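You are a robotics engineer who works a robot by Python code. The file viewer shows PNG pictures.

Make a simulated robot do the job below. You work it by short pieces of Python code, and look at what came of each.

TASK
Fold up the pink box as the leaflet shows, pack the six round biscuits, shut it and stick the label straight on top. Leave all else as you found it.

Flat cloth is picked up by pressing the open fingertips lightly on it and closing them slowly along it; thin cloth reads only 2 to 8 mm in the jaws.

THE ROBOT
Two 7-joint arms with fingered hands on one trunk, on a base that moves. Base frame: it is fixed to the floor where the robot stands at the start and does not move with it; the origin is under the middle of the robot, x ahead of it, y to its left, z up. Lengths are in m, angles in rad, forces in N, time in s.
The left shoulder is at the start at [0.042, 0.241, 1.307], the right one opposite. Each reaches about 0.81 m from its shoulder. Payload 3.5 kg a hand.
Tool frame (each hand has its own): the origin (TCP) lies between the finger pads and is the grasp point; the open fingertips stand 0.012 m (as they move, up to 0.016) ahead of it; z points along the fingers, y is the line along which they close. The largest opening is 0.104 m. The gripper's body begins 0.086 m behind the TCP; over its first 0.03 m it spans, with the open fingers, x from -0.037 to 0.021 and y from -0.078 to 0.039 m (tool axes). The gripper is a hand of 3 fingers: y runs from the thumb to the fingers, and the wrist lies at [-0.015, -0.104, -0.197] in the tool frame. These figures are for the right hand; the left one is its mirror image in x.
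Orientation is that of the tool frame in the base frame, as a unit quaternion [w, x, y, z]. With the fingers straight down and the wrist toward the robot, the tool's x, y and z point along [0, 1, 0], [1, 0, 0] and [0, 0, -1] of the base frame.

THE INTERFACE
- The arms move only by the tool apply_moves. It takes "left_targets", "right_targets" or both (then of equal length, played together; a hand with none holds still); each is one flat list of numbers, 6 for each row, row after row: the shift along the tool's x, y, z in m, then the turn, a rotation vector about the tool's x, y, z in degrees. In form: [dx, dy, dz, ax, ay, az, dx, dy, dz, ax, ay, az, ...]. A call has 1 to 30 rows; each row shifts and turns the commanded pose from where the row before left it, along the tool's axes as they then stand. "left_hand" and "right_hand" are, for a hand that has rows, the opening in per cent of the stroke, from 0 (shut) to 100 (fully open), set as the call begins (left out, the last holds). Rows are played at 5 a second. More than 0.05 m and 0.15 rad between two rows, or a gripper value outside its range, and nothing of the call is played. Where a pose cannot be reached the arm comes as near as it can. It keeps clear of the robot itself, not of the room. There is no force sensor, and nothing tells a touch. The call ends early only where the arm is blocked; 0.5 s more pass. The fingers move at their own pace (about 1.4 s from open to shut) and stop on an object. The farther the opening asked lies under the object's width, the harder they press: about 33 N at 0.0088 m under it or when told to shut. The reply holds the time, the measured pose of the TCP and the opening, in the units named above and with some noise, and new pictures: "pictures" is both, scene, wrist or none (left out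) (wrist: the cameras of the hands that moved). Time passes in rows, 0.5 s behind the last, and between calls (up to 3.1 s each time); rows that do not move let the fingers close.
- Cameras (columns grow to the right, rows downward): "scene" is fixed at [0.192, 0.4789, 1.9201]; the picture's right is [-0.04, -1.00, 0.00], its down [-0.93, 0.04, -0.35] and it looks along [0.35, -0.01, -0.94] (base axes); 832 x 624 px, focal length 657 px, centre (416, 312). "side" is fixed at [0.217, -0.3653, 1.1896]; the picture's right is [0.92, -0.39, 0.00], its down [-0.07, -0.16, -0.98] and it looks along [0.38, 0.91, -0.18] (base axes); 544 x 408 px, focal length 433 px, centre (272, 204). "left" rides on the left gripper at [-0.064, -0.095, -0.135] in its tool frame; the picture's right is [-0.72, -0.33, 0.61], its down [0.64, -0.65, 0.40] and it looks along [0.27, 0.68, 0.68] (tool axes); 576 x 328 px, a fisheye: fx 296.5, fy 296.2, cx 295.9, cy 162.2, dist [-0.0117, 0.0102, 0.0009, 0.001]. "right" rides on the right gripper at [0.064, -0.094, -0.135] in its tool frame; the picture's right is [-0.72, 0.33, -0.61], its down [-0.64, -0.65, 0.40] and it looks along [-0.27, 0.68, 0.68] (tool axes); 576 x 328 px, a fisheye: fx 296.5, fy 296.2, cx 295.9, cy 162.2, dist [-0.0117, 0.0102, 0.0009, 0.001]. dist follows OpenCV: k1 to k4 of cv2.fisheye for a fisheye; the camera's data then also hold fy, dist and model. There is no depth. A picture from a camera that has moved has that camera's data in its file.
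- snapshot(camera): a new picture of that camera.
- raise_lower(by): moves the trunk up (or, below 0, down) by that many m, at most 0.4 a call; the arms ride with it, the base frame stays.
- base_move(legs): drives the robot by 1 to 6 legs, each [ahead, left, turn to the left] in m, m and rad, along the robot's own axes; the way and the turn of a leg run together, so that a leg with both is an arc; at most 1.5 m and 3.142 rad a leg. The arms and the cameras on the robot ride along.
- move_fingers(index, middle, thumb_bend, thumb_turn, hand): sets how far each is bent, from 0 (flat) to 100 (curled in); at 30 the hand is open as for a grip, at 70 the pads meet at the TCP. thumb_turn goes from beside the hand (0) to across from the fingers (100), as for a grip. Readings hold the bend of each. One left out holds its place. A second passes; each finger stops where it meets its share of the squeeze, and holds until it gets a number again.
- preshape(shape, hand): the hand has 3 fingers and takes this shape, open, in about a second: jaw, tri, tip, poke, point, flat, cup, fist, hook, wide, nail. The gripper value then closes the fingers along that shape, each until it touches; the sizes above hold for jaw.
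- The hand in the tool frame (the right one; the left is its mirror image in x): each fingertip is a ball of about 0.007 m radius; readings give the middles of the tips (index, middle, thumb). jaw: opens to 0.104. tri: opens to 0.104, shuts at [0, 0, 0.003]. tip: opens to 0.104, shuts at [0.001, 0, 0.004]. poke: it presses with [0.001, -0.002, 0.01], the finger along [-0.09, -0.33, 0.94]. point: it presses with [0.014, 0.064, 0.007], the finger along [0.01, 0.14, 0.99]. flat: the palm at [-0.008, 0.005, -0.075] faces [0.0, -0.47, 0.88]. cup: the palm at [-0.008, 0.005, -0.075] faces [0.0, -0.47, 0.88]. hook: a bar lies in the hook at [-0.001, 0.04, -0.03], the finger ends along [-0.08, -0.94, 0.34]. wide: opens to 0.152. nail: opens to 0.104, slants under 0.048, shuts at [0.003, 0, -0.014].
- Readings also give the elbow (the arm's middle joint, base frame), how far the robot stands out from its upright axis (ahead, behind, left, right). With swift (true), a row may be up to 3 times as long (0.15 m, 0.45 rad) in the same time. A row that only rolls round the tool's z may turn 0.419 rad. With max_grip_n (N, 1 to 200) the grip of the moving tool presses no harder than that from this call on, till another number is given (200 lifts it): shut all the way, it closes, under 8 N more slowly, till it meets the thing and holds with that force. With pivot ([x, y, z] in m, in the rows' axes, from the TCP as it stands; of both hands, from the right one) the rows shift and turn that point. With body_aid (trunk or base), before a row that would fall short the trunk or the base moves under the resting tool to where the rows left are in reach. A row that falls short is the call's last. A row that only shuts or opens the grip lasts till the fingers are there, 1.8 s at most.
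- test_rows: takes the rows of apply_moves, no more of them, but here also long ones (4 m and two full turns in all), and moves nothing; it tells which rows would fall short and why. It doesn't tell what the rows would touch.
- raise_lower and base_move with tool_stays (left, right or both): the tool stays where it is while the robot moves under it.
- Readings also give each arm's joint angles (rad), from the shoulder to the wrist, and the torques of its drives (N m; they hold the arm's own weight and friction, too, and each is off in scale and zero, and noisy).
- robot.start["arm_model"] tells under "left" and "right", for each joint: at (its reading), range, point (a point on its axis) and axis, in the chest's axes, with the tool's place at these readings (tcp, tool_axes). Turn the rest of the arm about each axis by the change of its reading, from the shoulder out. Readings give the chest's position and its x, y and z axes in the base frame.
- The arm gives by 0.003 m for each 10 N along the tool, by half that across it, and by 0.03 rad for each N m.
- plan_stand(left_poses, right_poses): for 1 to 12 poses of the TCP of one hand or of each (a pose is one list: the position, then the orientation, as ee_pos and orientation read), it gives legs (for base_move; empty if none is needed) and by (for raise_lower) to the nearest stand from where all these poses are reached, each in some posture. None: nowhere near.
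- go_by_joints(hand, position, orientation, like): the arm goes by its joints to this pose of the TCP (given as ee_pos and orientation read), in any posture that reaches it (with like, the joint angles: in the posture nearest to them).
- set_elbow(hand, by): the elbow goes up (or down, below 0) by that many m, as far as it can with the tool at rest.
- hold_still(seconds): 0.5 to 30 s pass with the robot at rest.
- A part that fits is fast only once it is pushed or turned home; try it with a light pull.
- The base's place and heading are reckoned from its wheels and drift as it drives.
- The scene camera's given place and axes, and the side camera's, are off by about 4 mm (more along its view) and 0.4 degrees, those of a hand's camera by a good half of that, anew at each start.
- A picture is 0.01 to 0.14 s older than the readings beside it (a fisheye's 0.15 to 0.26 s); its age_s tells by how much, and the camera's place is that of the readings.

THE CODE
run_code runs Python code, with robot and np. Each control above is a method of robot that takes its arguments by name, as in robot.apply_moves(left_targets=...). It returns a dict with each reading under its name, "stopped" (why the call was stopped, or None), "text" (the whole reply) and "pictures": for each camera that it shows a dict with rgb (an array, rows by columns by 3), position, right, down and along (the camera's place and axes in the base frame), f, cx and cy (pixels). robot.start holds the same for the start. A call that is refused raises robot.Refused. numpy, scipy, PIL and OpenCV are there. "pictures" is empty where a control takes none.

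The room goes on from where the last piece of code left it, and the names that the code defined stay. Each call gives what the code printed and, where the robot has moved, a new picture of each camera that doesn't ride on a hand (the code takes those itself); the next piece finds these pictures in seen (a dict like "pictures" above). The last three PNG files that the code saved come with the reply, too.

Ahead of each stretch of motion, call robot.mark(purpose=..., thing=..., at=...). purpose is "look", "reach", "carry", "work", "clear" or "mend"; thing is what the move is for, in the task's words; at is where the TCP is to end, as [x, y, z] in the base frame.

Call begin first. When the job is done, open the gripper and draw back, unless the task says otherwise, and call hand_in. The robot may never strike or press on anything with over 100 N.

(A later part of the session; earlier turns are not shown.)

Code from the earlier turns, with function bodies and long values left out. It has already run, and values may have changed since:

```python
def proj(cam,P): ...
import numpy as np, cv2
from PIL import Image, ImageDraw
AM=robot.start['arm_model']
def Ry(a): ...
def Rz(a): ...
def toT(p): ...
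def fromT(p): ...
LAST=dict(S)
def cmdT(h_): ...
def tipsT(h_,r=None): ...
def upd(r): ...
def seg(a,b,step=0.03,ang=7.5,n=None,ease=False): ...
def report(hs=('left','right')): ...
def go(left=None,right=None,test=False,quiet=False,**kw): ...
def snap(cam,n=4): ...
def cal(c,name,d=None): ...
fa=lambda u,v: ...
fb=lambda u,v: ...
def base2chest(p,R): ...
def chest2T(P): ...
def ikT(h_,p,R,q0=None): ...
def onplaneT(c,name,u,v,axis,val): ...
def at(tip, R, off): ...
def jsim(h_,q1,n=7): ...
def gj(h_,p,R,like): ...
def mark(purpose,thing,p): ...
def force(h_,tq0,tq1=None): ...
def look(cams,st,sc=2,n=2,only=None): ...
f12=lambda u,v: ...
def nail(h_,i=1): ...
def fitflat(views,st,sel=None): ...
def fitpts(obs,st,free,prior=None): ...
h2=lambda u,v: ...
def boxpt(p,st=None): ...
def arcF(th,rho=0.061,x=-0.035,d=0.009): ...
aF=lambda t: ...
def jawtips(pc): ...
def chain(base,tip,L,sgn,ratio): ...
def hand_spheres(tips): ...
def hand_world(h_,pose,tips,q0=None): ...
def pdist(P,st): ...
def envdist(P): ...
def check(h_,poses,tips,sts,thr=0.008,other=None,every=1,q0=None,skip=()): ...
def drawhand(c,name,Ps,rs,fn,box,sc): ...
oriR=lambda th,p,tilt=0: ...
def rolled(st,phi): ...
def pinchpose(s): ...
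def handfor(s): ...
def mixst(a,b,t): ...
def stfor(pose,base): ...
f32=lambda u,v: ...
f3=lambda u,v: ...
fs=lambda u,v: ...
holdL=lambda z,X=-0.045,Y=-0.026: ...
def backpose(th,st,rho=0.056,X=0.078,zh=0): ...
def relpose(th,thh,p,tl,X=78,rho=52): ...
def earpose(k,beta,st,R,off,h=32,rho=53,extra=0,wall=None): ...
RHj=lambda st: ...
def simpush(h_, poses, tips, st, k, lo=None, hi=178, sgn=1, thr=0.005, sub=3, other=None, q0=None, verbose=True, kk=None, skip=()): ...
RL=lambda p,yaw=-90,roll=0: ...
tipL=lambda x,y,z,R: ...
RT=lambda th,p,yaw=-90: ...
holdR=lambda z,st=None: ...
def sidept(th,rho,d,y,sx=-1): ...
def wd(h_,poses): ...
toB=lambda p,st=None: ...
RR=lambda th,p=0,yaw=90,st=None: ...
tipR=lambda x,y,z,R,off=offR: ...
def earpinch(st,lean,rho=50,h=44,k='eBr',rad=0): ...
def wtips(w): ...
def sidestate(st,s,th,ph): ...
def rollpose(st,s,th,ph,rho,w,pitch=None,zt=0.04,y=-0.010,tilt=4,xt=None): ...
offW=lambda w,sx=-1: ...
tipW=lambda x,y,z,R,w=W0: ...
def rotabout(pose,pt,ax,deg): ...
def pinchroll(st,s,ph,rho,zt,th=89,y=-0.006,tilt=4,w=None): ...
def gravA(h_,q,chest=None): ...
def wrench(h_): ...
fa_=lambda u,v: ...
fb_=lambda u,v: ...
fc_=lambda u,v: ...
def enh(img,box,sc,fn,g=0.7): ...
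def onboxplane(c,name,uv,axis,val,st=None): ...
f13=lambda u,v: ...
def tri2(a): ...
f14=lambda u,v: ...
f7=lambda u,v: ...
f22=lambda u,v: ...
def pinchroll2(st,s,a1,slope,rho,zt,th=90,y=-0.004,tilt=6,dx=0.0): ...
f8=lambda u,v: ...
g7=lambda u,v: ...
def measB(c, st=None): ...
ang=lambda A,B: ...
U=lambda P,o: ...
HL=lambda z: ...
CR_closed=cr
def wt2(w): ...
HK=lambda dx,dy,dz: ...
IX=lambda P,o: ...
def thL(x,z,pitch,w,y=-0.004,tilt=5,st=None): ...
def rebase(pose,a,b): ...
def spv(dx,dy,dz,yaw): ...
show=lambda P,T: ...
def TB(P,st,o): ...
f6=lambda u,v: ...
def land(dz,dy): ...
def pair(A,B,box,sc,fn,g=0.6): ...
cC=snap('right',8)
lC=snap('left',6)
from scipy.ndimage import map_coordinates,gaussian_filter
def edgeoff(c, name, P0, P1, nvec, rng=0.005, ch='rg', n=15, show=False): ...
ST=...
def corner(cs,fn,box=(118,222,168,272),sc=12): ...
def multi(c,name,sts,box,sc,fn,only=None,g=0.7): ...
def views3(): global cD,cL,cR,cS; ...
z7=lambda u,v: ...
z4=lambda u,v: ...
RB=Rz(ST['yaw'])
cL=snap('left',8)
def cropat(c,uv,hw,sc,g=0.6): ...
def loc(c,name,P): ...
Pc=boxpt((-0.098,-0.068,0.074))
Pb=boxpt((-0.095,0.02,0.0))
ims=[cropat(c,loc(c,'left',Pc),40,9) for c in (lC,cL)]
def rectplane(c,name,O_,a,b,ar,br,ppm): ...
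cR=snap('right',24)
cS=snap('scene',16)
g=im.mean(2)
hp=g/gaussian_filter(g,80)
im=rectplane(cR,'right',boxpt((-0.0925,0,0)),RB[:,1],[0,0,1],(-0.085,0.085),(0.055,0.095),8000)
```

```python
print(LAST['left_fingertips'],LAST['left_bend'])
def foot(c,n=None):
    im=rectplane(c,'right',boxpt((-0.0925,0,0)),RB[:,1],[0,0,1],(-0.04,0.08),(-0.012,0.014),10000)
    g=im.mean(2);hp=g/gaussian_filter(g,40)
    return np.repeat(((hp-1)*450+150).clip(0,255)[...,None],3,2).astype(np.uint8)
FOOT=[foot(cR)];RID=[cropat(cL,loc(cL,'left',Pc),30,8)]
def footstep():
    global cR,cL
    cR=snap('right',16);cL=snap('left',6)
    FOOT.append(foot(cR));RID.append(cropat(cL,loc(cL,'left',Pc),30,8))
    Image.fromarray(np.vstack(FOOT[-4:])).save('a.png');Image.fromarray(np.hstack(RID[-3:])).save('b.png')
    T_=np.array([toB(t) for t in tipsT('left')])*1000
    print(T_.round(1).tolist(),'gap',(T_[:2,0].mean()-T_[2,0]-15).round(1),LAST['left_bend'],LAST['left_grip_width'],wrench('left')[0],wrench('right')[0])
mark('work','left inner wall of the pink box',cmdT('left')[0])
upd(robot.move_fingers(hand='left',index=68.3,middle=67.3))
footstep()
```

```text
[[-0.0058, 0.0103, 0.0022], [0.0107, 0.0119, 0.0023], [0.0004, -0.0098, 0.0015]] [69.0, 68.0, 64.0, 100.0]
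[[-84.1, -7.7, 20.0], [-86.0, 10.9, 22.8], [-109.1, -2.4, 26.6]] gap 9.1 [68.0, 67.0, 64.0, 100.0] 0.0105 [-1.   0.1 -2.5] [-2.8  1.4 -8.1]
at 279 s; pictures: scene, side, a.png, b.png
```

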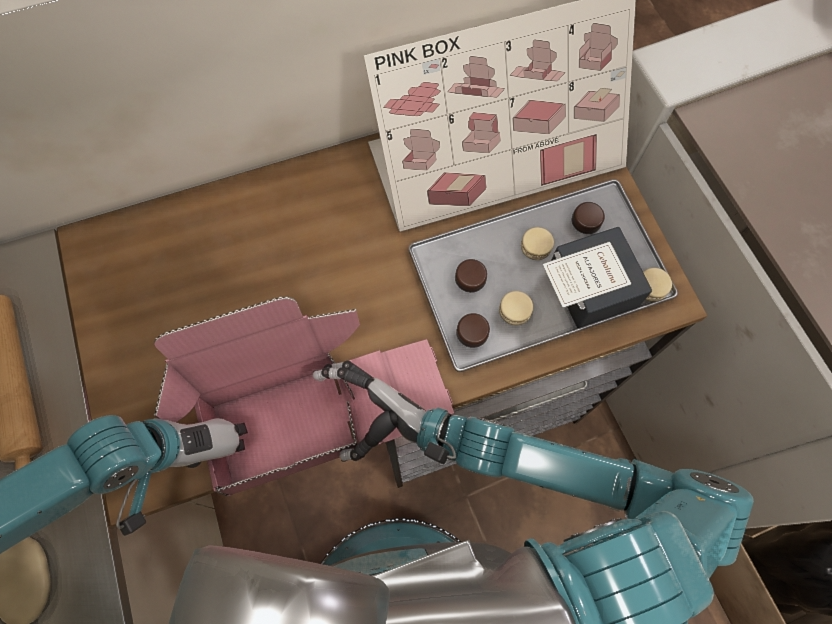

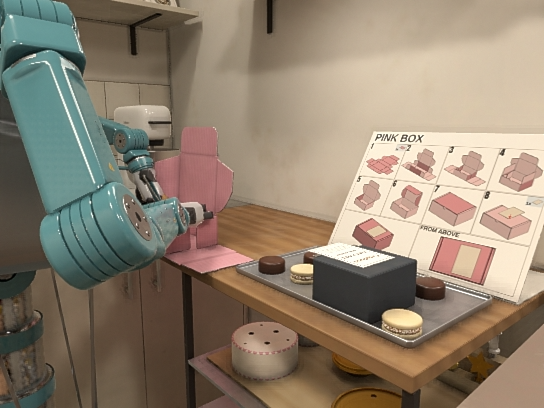

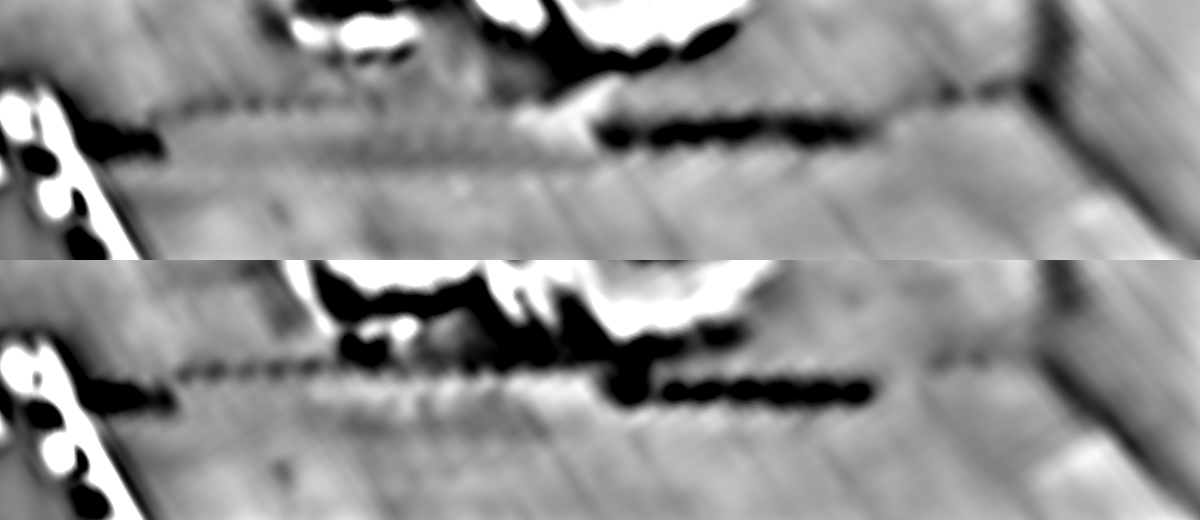

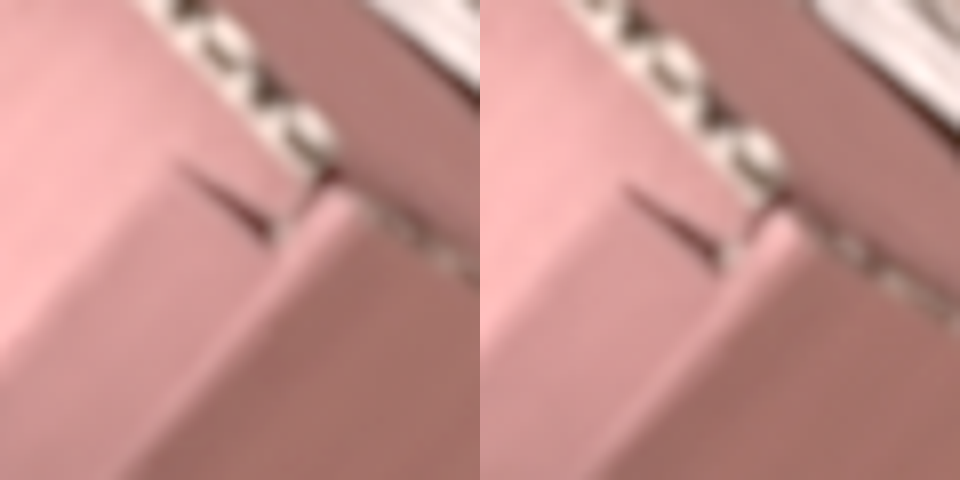

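```python
upd(robot.move_fingers(hand='left',index=67.7,middle=66.6))
footstep()
def prof(c,yr):
    im=rectplane(c,'right',boxpt((-0.0925,0,0)),RB[:,1],[0,0,1],yr,(-0.010,0.012),4000).mean(2).mean(1)
    return im/np.percentile(im,70)
print(np.round(prof(cR,(0.032,0.044))*100).astype(int).tolist())
```

```text
[[-83.9, -8.1, 18.6], [-84.9, 10.1, 21.3], [-109.0, -2.1, 27.2]] gap 9.6 [64.0, 65.0, 64.0, 100.0] 0.0115 [-0.8 -0.  -2.4] [-1.2  0.3 -7.7]
[121, 121, 120, 120, 119, 119, 118, 116, 114, 111, 108, 105, 101, 98, 95, 92, 90, 88, 86, 84, 83, 82, 80, 79, 78, 77, 76, 75, 75, 75, 76, 76, 76, 76, 74, 72, 69, 64, 60, 55, 50, 47, 44, 43, 43, 45, 48, 52, 56, 61, 67, 72, 77, 81, 85, 88, 90, 91, 92, 92, 92, 92, 93, 93, 93, 94, 94, 95, 96, 96, 97, 98, 99, 99, 100, 101, 101, 102, 103, 103, 104, 104, 104, 105, 105, 105, 105, 105]
at 281 s; pictures: scene, side, a.png, b.png
```

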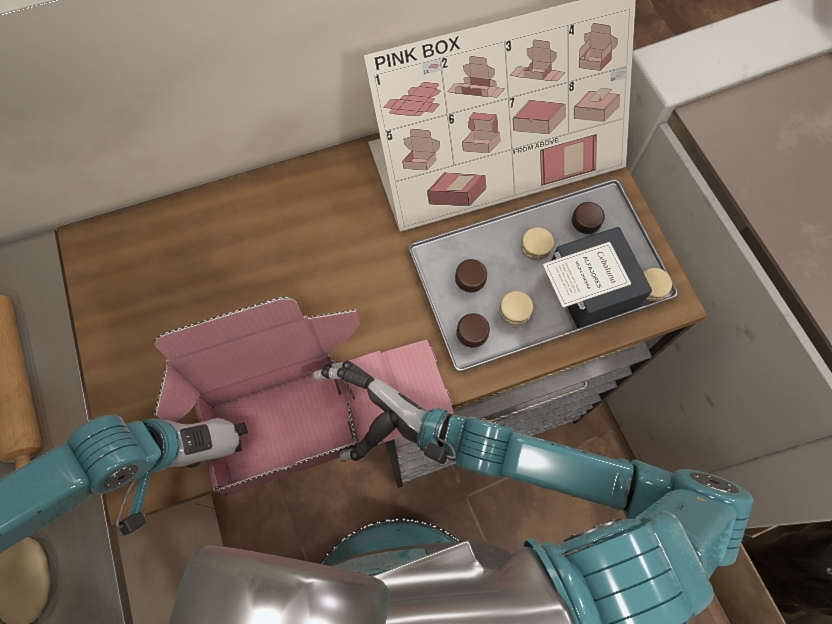

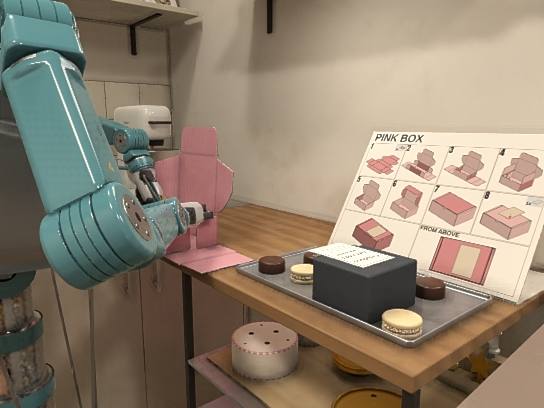

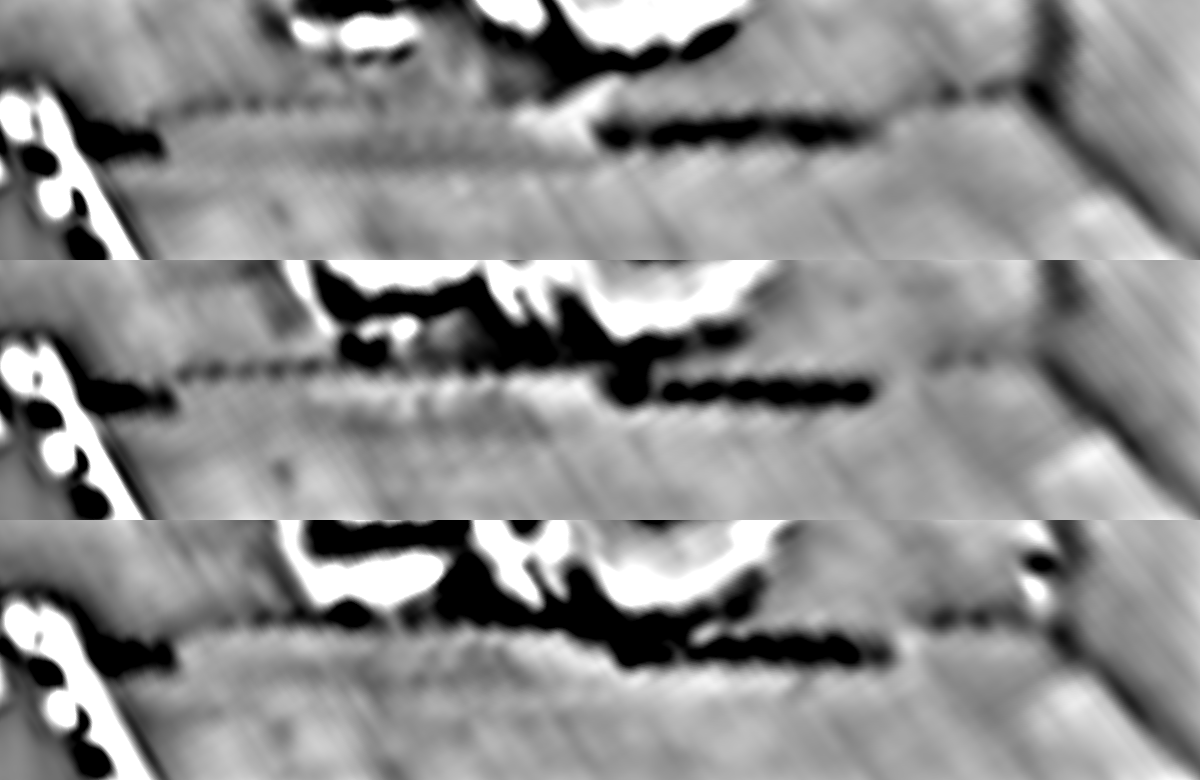

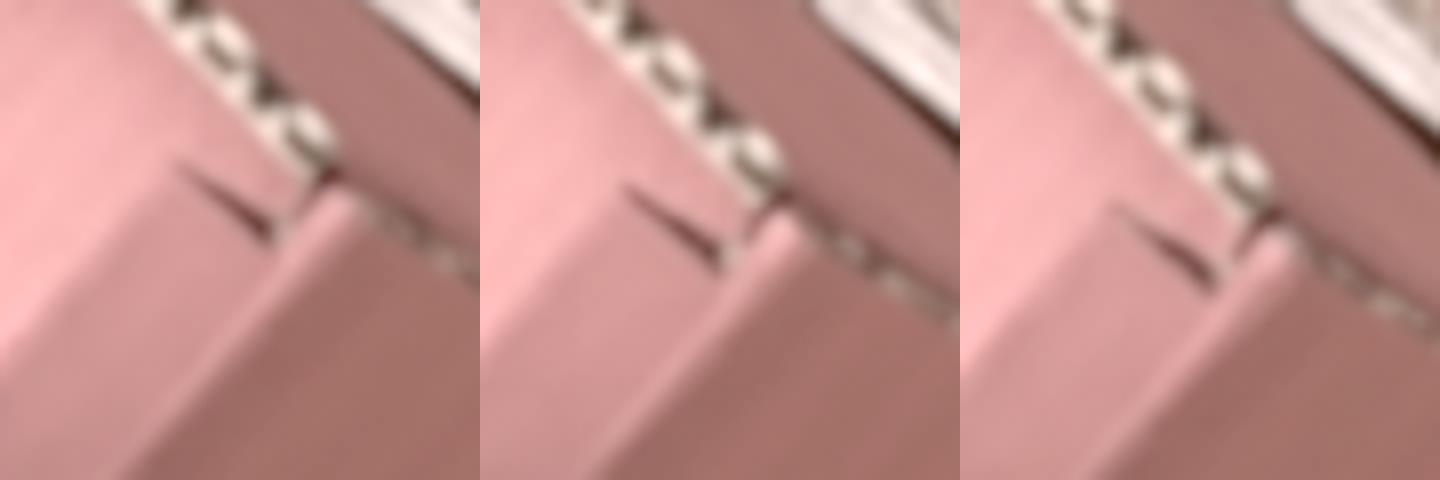

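```python
print(LAST['left_fingertips'],LAST['left_bend'],LAST['left_joint angles'])
report(('left',))
print(np.round(AM['left']['range'],2).tolist())
for w in (0.0,0.01,0.02,0.03,0.046,0.06,0.08,0.1): print(w,np.round(wtips(w),4).tolist(),np.round(wt2(w),4))
enh(cR['rgb'],(125,150,275,310),6,'a.png',0.6)
enh(cL['rgb'],(150,60,450,300),4,'b.png',0.6)
```

```text
[[-0.0069, 0.0145, 0.0038], [0.0115, 0.0136, 0.0043], [0.0004, -0.0115, 0.0007]] [64.0, 65.0, 64.0, 100.0] [1.272, 0.897, -1.707, 2.077, 1.19, -0.827, -0.401]
left tcp [ -78.6 -102.3   25.9] err [-0.   1.9  0.6] rot [ 0.5 -0.1  0. ] w 0.0115 fingers [64.0, 65.0, 64.0, 100.0]
   tips [[-65.1, -108.4, 18.6], [-65.6, -90.2, 21.3], [-90.0, -101.9, 27.2]] q [1.27, 0.9, -1.71, 2.08, 1.19, -0.83, -0.4] elb [-396.0, -235.0, 316.0]
[[-1.15, 2.97], [-0.4, 2.57], [-2.57, 2.57], [0.03, 2.51], [-2.86, 2.86], [-2.01, 2.01], [-3.0, 3.0]]
0.0 [[0.006, 0.007, 0.004], [-0.011, 0.007, 0.004], [0.0, -0.008, 0.003]] [[ 0.006  0.007  0.004]
 [-0.011  0.007  0.004]
 [ 0.    -0.008  0.003]]
0.01 [[0.006, 0.0119, 0.0046], [-0.011, 0.0119, 0.0047], [0.0, -0.0129, 0.0036]] [[ 0.006   0.0119  0.0046]
 [-0.011   0.0119  0.0047]
 [ 0.     -0.0129  0.0036]]
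0.02 [[0.006, 0.0168, 0.0051], [-0.011, 0.0168, 0.0053], [0.0, -0.0178, 0.0041]] [[ 0.006   0.0168  0.0051]
 [-0.011   0.0168  0.0053]
 [ 0.     -0.0178  0.0041]]
0.03 [[0.006, 0.0217, 0.0054], [-0.011, 0.0217, 0.0058], [0.0, -0.0227, 0.0044]] [[ 0.006   0.0217  0.0054]
 [-0.011   0.0217  0.0058]
 [ 0.     -0.0227  0.0044]]
0.046 [[0.006, 0.0296, 0.0055], [-0.011, 0.0296, 0.0062], [0.0, -0.0306, 0.0045]] [[ 0.006   0.0296  0.0055]
 [-0.011   0.0296  0.0062]
 [ 0.     -0.0306  0.0045]]
0.06 [[0.006, 0.0364, 0.0054], [-0.011, 0.0364, 0.0062], [0.0, -0.0374, 0.0044]] [[ 0.006   0.0364  0.0054]
 [-0.011   0.0364  0.0062]
 [ 0.     -0.0374  0.0044]]
0.08 [[0.006, 0.0462, 0.0047], [-0.011, 0.0462, 0.0058], [0.0, -0.0472, 0.0037]] [[ 0.006   0.0462  0.0047]
 [-0.011   0.0462  0.0058]
 [ 0.     -0.0472  0.0037]]
0.1 [[0.006, 0.056, 0.0033], [-0.011, 0.056, 0.0048], [0.0, -0.057, 0.0023]] [[ 0.006   0.056   0.0033]
 [-0.011   0.056   0.0048]
 [ 0.     -0.057   0.0023]]
at 281 s; pictures: a.png, b.png
```

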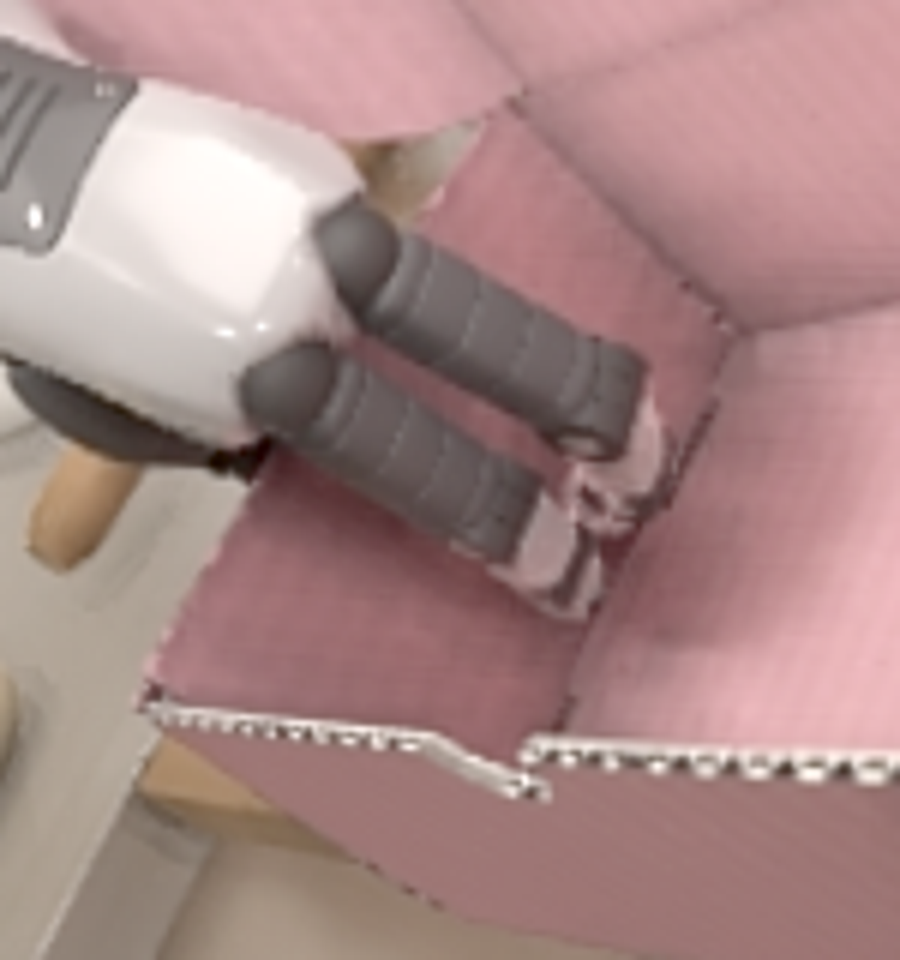

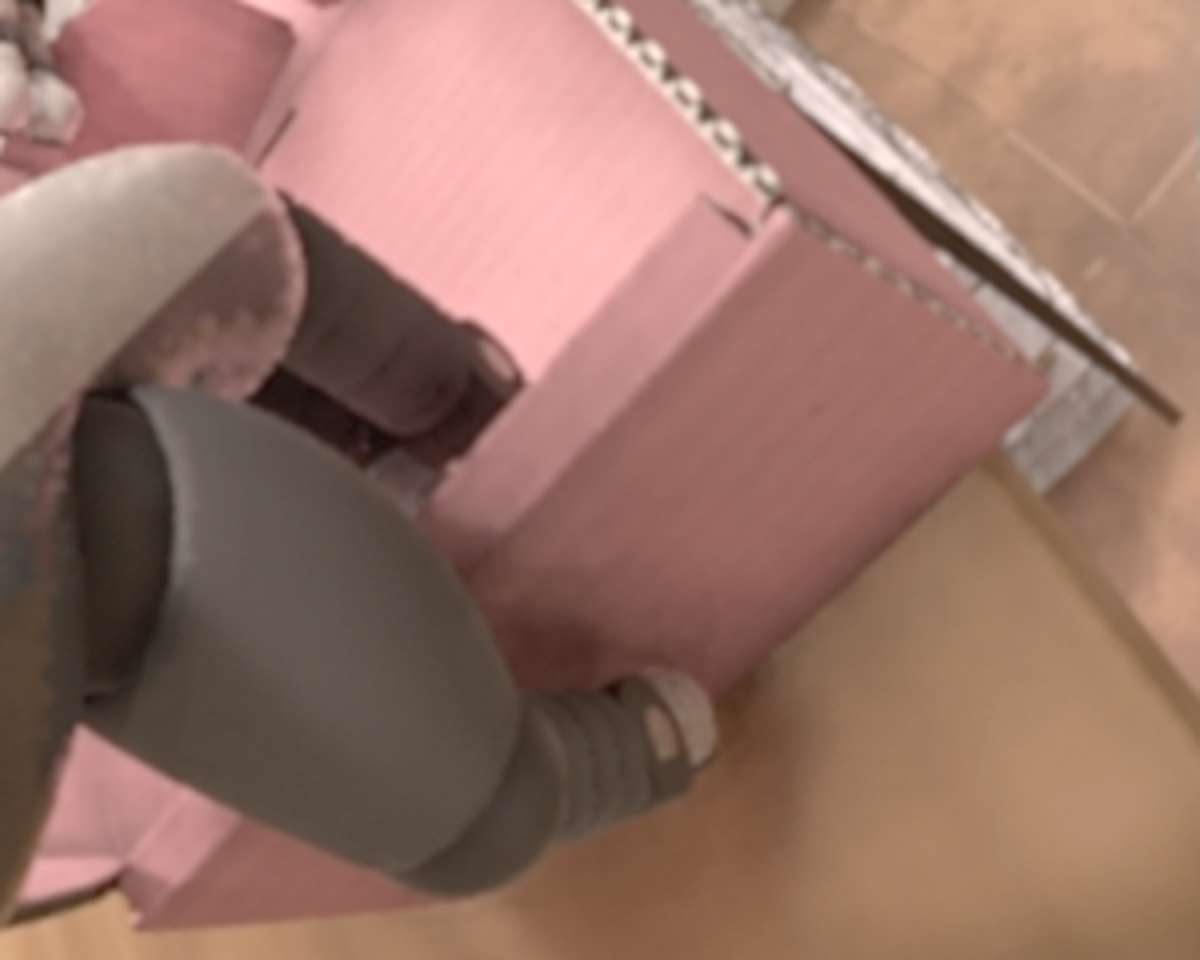

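```python
cS=snap('scene',40)
st_=dict(ST,x=19.0+0,y=-102.0,yaw=-1.0)
R_=Rz(st_['yaw'])
im=rectplane(cS,'scene',boxpt((0,0,0),st_),R_[:,0],R_[:,1],(0.08,0.27),(-0.08,0.08),7000)
g=im.mean(2);hp=g/gaussian_filter(g,50)
I=Image.fromarray((255*(im.clip(0,255)/255)**0.8).astype(np.uint8));d=ImageDraw.Draw(I)
for x in range(80,270,10): d.line([((x-80)*7,0),((x-80)*7,14)],fill=(255,255,0));d.text(((x-80)*7+2,16),str(x),fill=(255,255,0))
I.save('a.png')
I=Image.fromarray(((hp-1)*1200+140).clip(0,255).astype(np.uint8)).convert('RGB');d=ImageDraw.Draw(I)
for x in range(80,270,10): d.line([((x-80)*7,560),((x-80)*7,574)],fill=(255,255,0));d.text(((x-80)*7+2,576),str(x),fill=(255,0,0))
I.save('b.png')
```

```text
at 281 s; pictures: a.png, b.png
```

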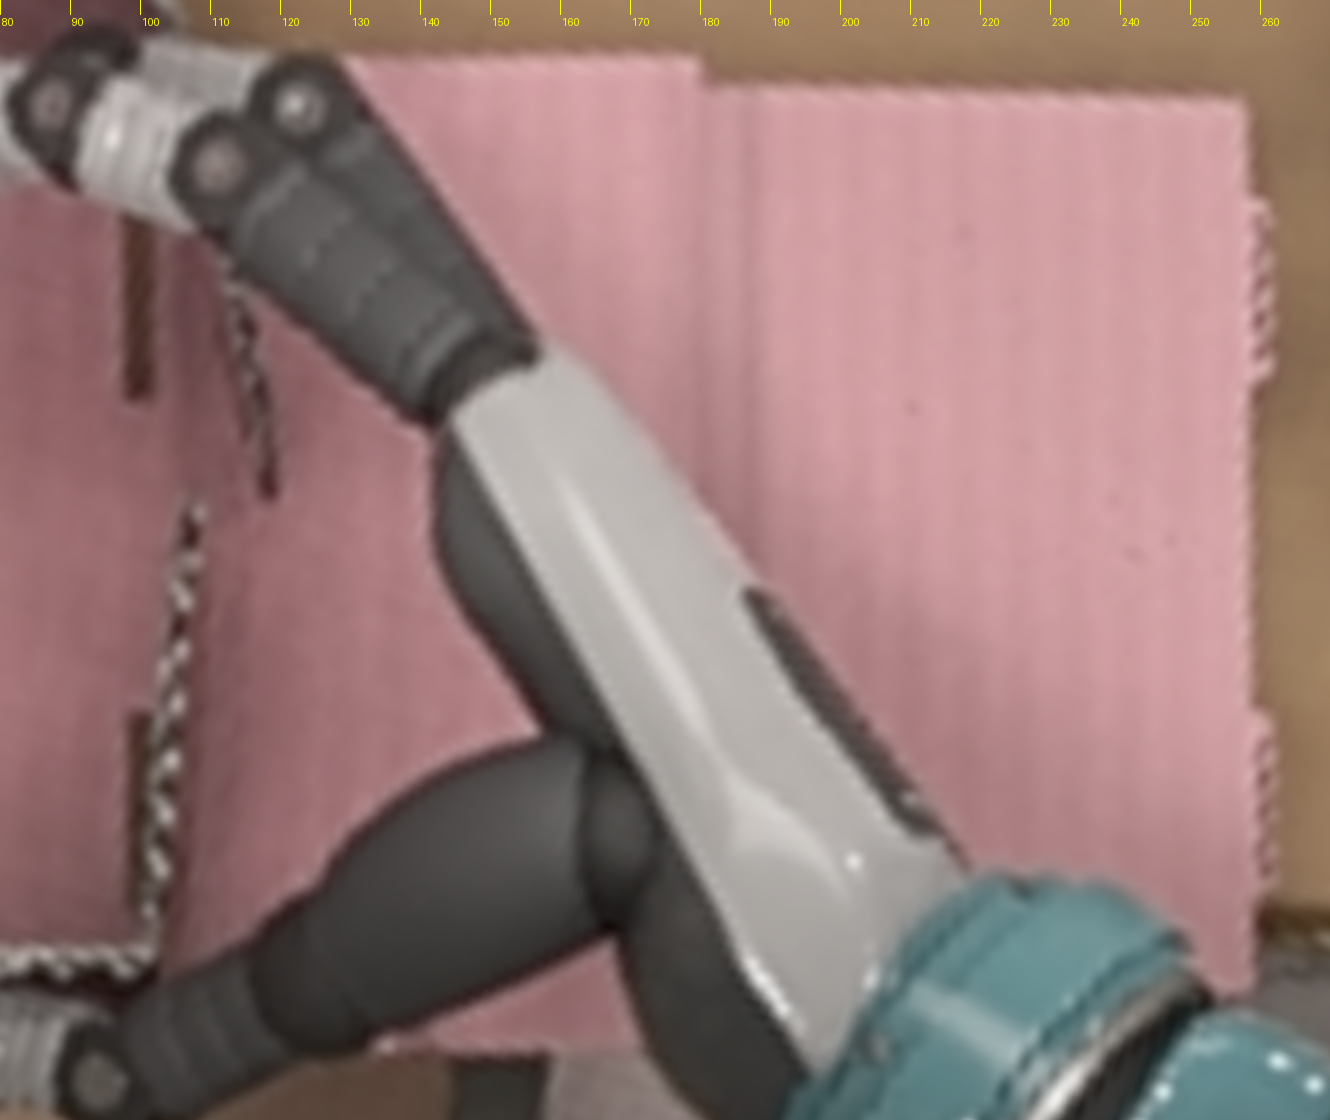

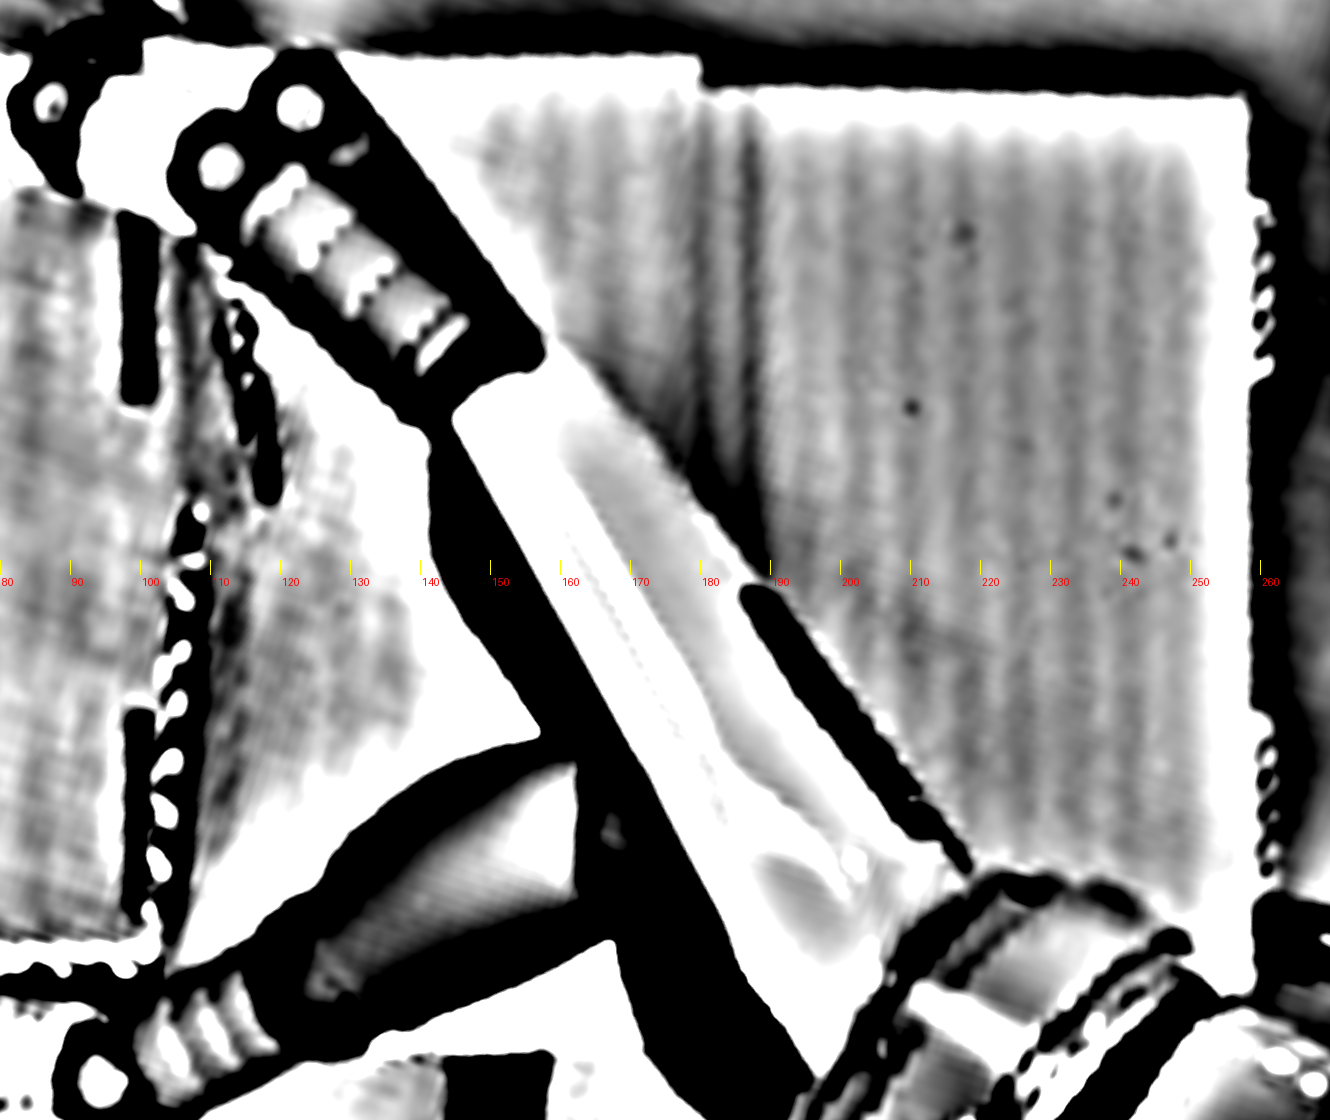

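```python
p,R=cmdT('left')
tgt=p+np.array([0,0,-0.006])
mark('work','left inner wall of the pink box',tgt)
go(left=seg((p,R),(tgt,R),n=3),quiet=True)
footstep();print(LAST['left_fingertips'])
```

```text
[[-88.1, -9.4, 16.3], [-87.9, 6.6, 18.0], [-108.2, -3.1, 21.6]] gap 5.2 [69.0, 68.0, 64.0, 100.0] 0.0075 [-2.1  0.2 -7.2] [ 0.5 -0.8 -7.3]
[[-0.0063, 0.0087, 0.0029], [0.0098, 0.0091, 0.0038], [0.0008, -0.0118, 0.0021]]
at 281 s; pictures: scene, side, a.png, b.png
```

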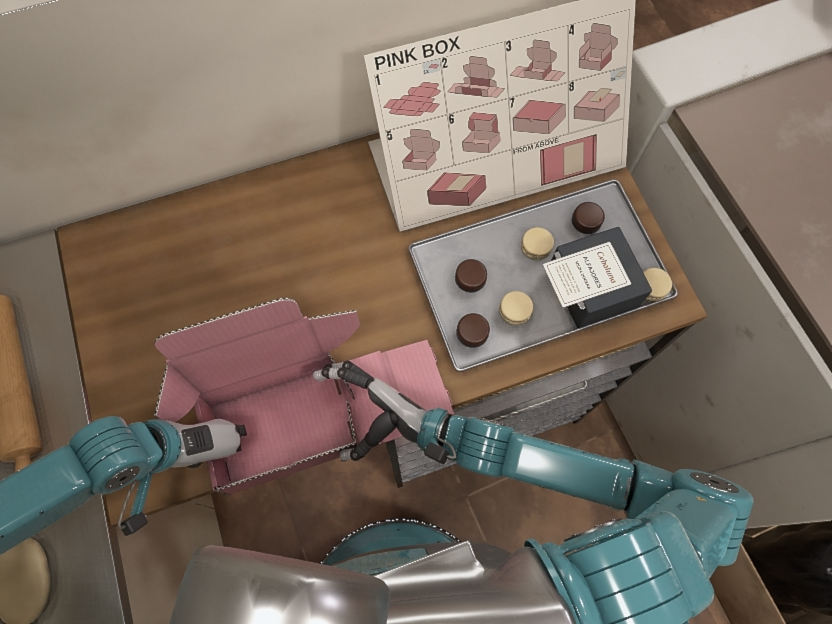

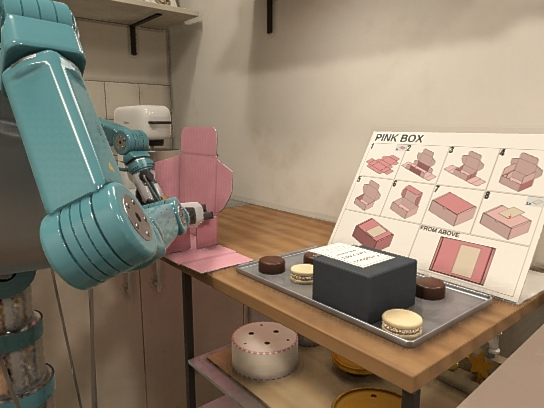

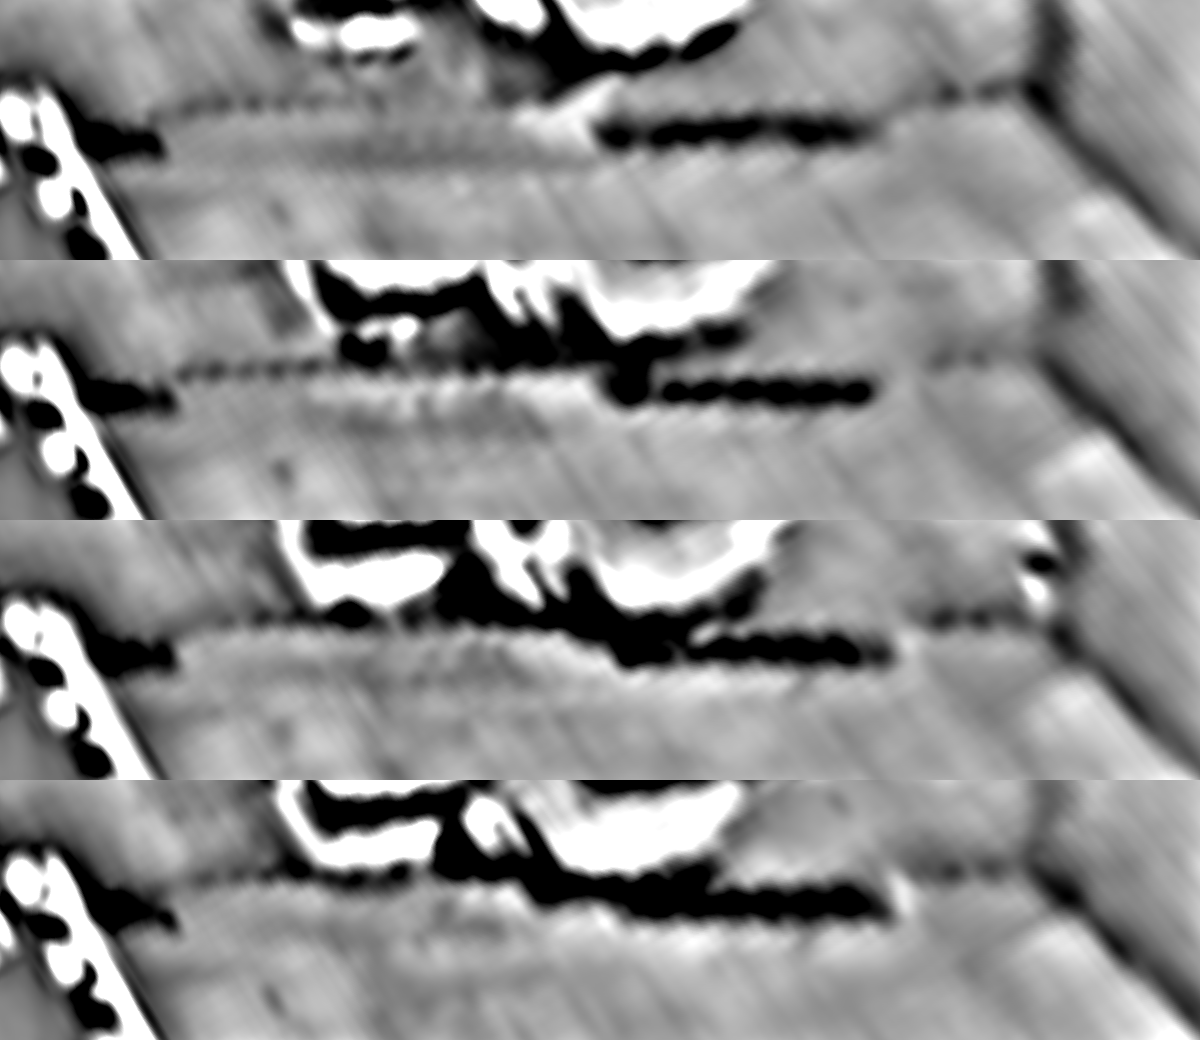

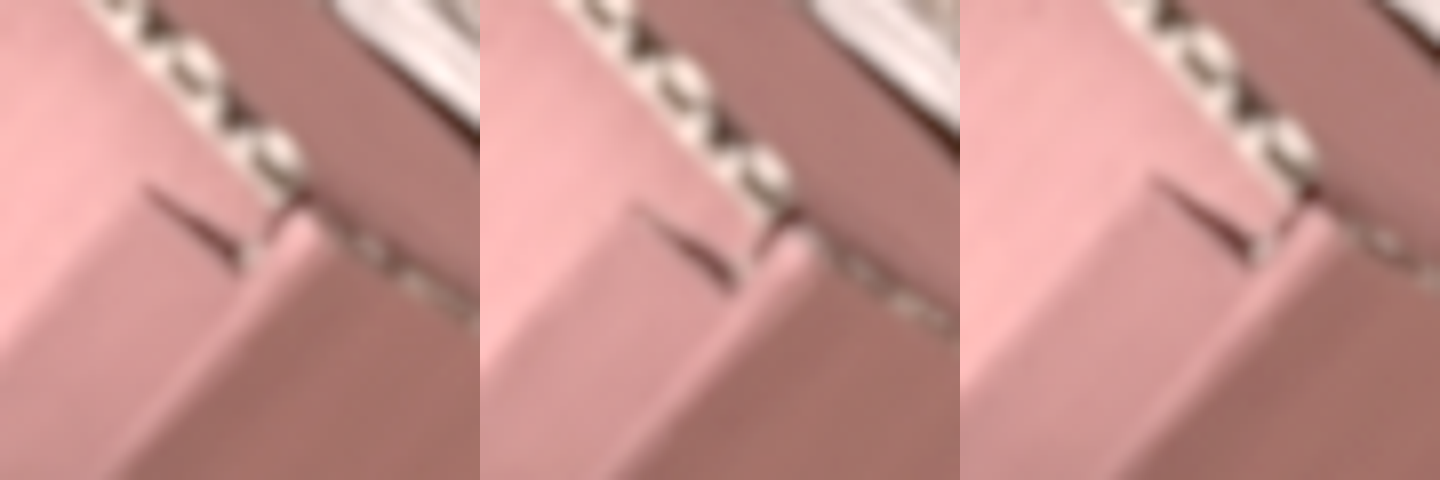

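```python
def lines(F_):
    g=F_[...,0].astype(float);out=[]
    for x0,x1,y0,y1 in ((200,280,85,125),(935,995,75,115),(770,845,100,165),(125,160,110,165)):
        p=g[y0:y1,x0:x1].mean(1);b=np.percentile(p,80);w=np.clip(b-p-0.3*(b-p.min()),0,None);ys=np.arange(y0,y1)
        h=ys[(b-p)>0.5*(b-p.min())]
        out.append((round((w*ys).sum()/w.sum()/10,2),h.min()/10,h.max()/10))
    return out
for F_ in FOOT: print(lines(F_))
im=rectplane(cR,'right',boxpt((-0.0925,0,0)),RB[:,1],[0,0,1],(-0.04,0.08),(-0.015,0.025),11000)
Image.fromarray((255*(im.clip(0,255)/170).clip(0,1)**0.8).astype(np.uint8)).save('a.png')
cS=snap('scene',30)
im=rectplane(cS,'scene',boxpt((0,0,0)),RB[:,1],-RB[:,0],(-0.085,0.085),(0.075,0.125),8000)
g=im.mean(2);hp=g/gaussian_filter(g,80)
Image.fromarray(np.vstack([(im.clip(0,255)),np.repeat(((hp-1)*300+140).clip(0,255)[...,None],3,2)]).astype(np.uint8)).save('b.png')
```

```text
[(np.float64(10.04), np.float64(9.0), np.float64(11.1)), (np.float64(9.21), np.float64(8.3), np.float64(10.1)), (np.float64(12.98), np.float64(11.5), np.float64(14.5)), (np.float64(14.29), np.float64(13.0), np.float64(15.6))]
[(np.float64(10.99), np.float64(10.1), np.float64(11.8)), (np.float64(9.52), np.float64(8.7), np.float64(10.4)), (np.float64(13.26), np.float64(11.8), np.float64(14.7)), (np.float64(13.9), np.float64(12.5), np.float64(15.2))]
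[(np.float64(9.63), np.float64(8.5), np.float64(10.8)), (np.float64(9.66), np.float64(8.8), np.float64(10.5)), (np.float64(12.9), np.float64(11.3), np.float64(14.5)), (np.float64(13.53), np.float64(12.0), np.float64(15.0))]
[(np.float64(9.41), np.float64(8.5), np.float64(10.4)), (np.float64(8.83), np.float64(7.6), np.float64(9.9)), (np.float64(12.34), np.float64(10.6), np.float64(14.1)), (np.float64(12.87), np.float64(11.1), np.float64(14.5))]
at 281 s; pictures: a.png, b.png
```

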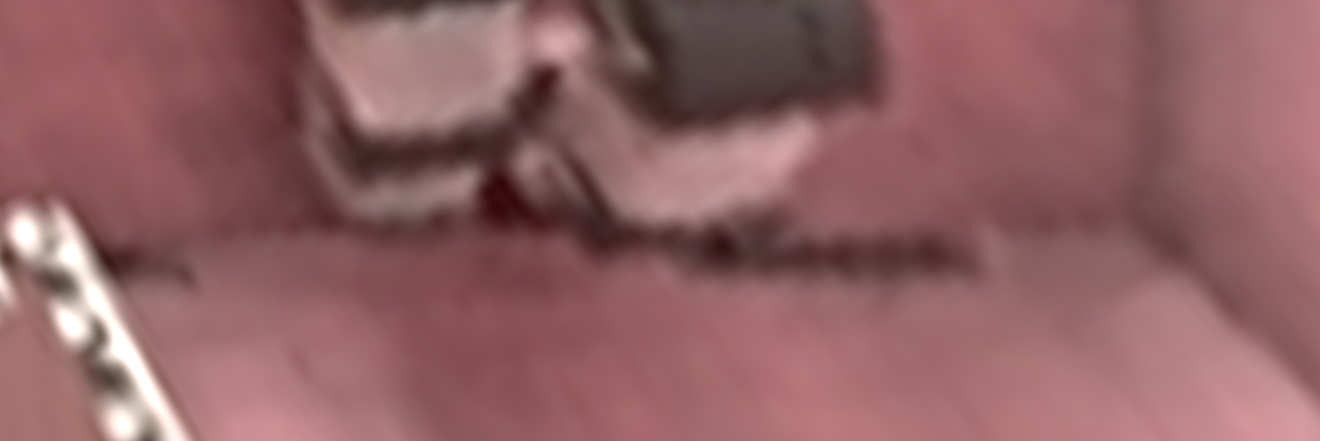

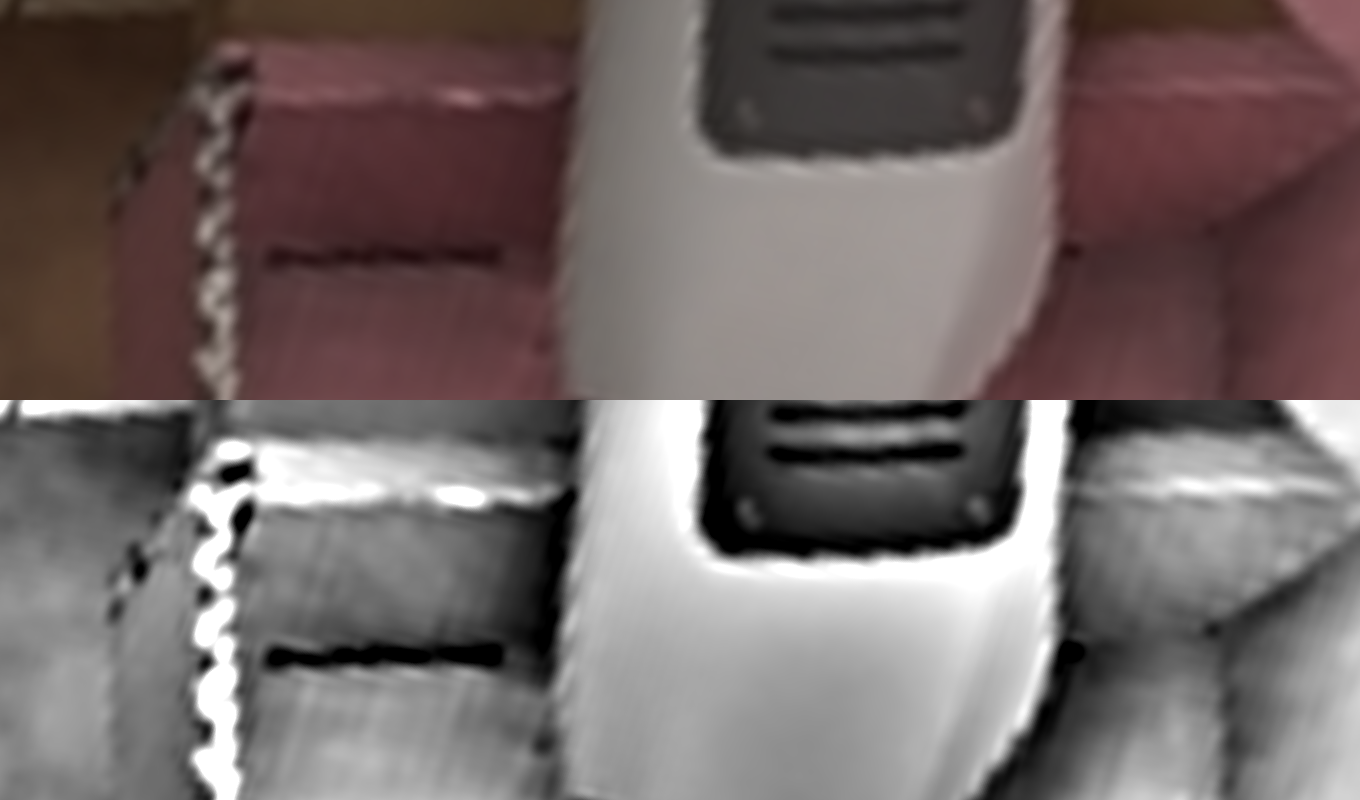

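```python
mark('work','left inner wall of the pink box',cmdT('left')[0])
upd(robot.move_fingers(hand='left',index=59,middle=59))
footstep();print(LAST['left_fingertips'])
enh(cR['rgb'],(125,150,275,310),6,'c.png',0.6)
```

```text
[[-74.3, -9.3, 11.7], [-75.4, 8.6, 14.9], [-110.3, -3.0, 19.4]] gap 20.4 [58.0, 59.0, 63.0, 100.0] 0.0227 [-0.6 -0.  -1.2] [-0.6  0.1 -7.8]
[[-0.0077, 0.0237, 0.0029], [0.0104, 0.0225, 0.0028], [-0.0003, -0.0129, 0.0025]]
at 283 s; pictures: scene, side, a.png, b.png, c.png
```

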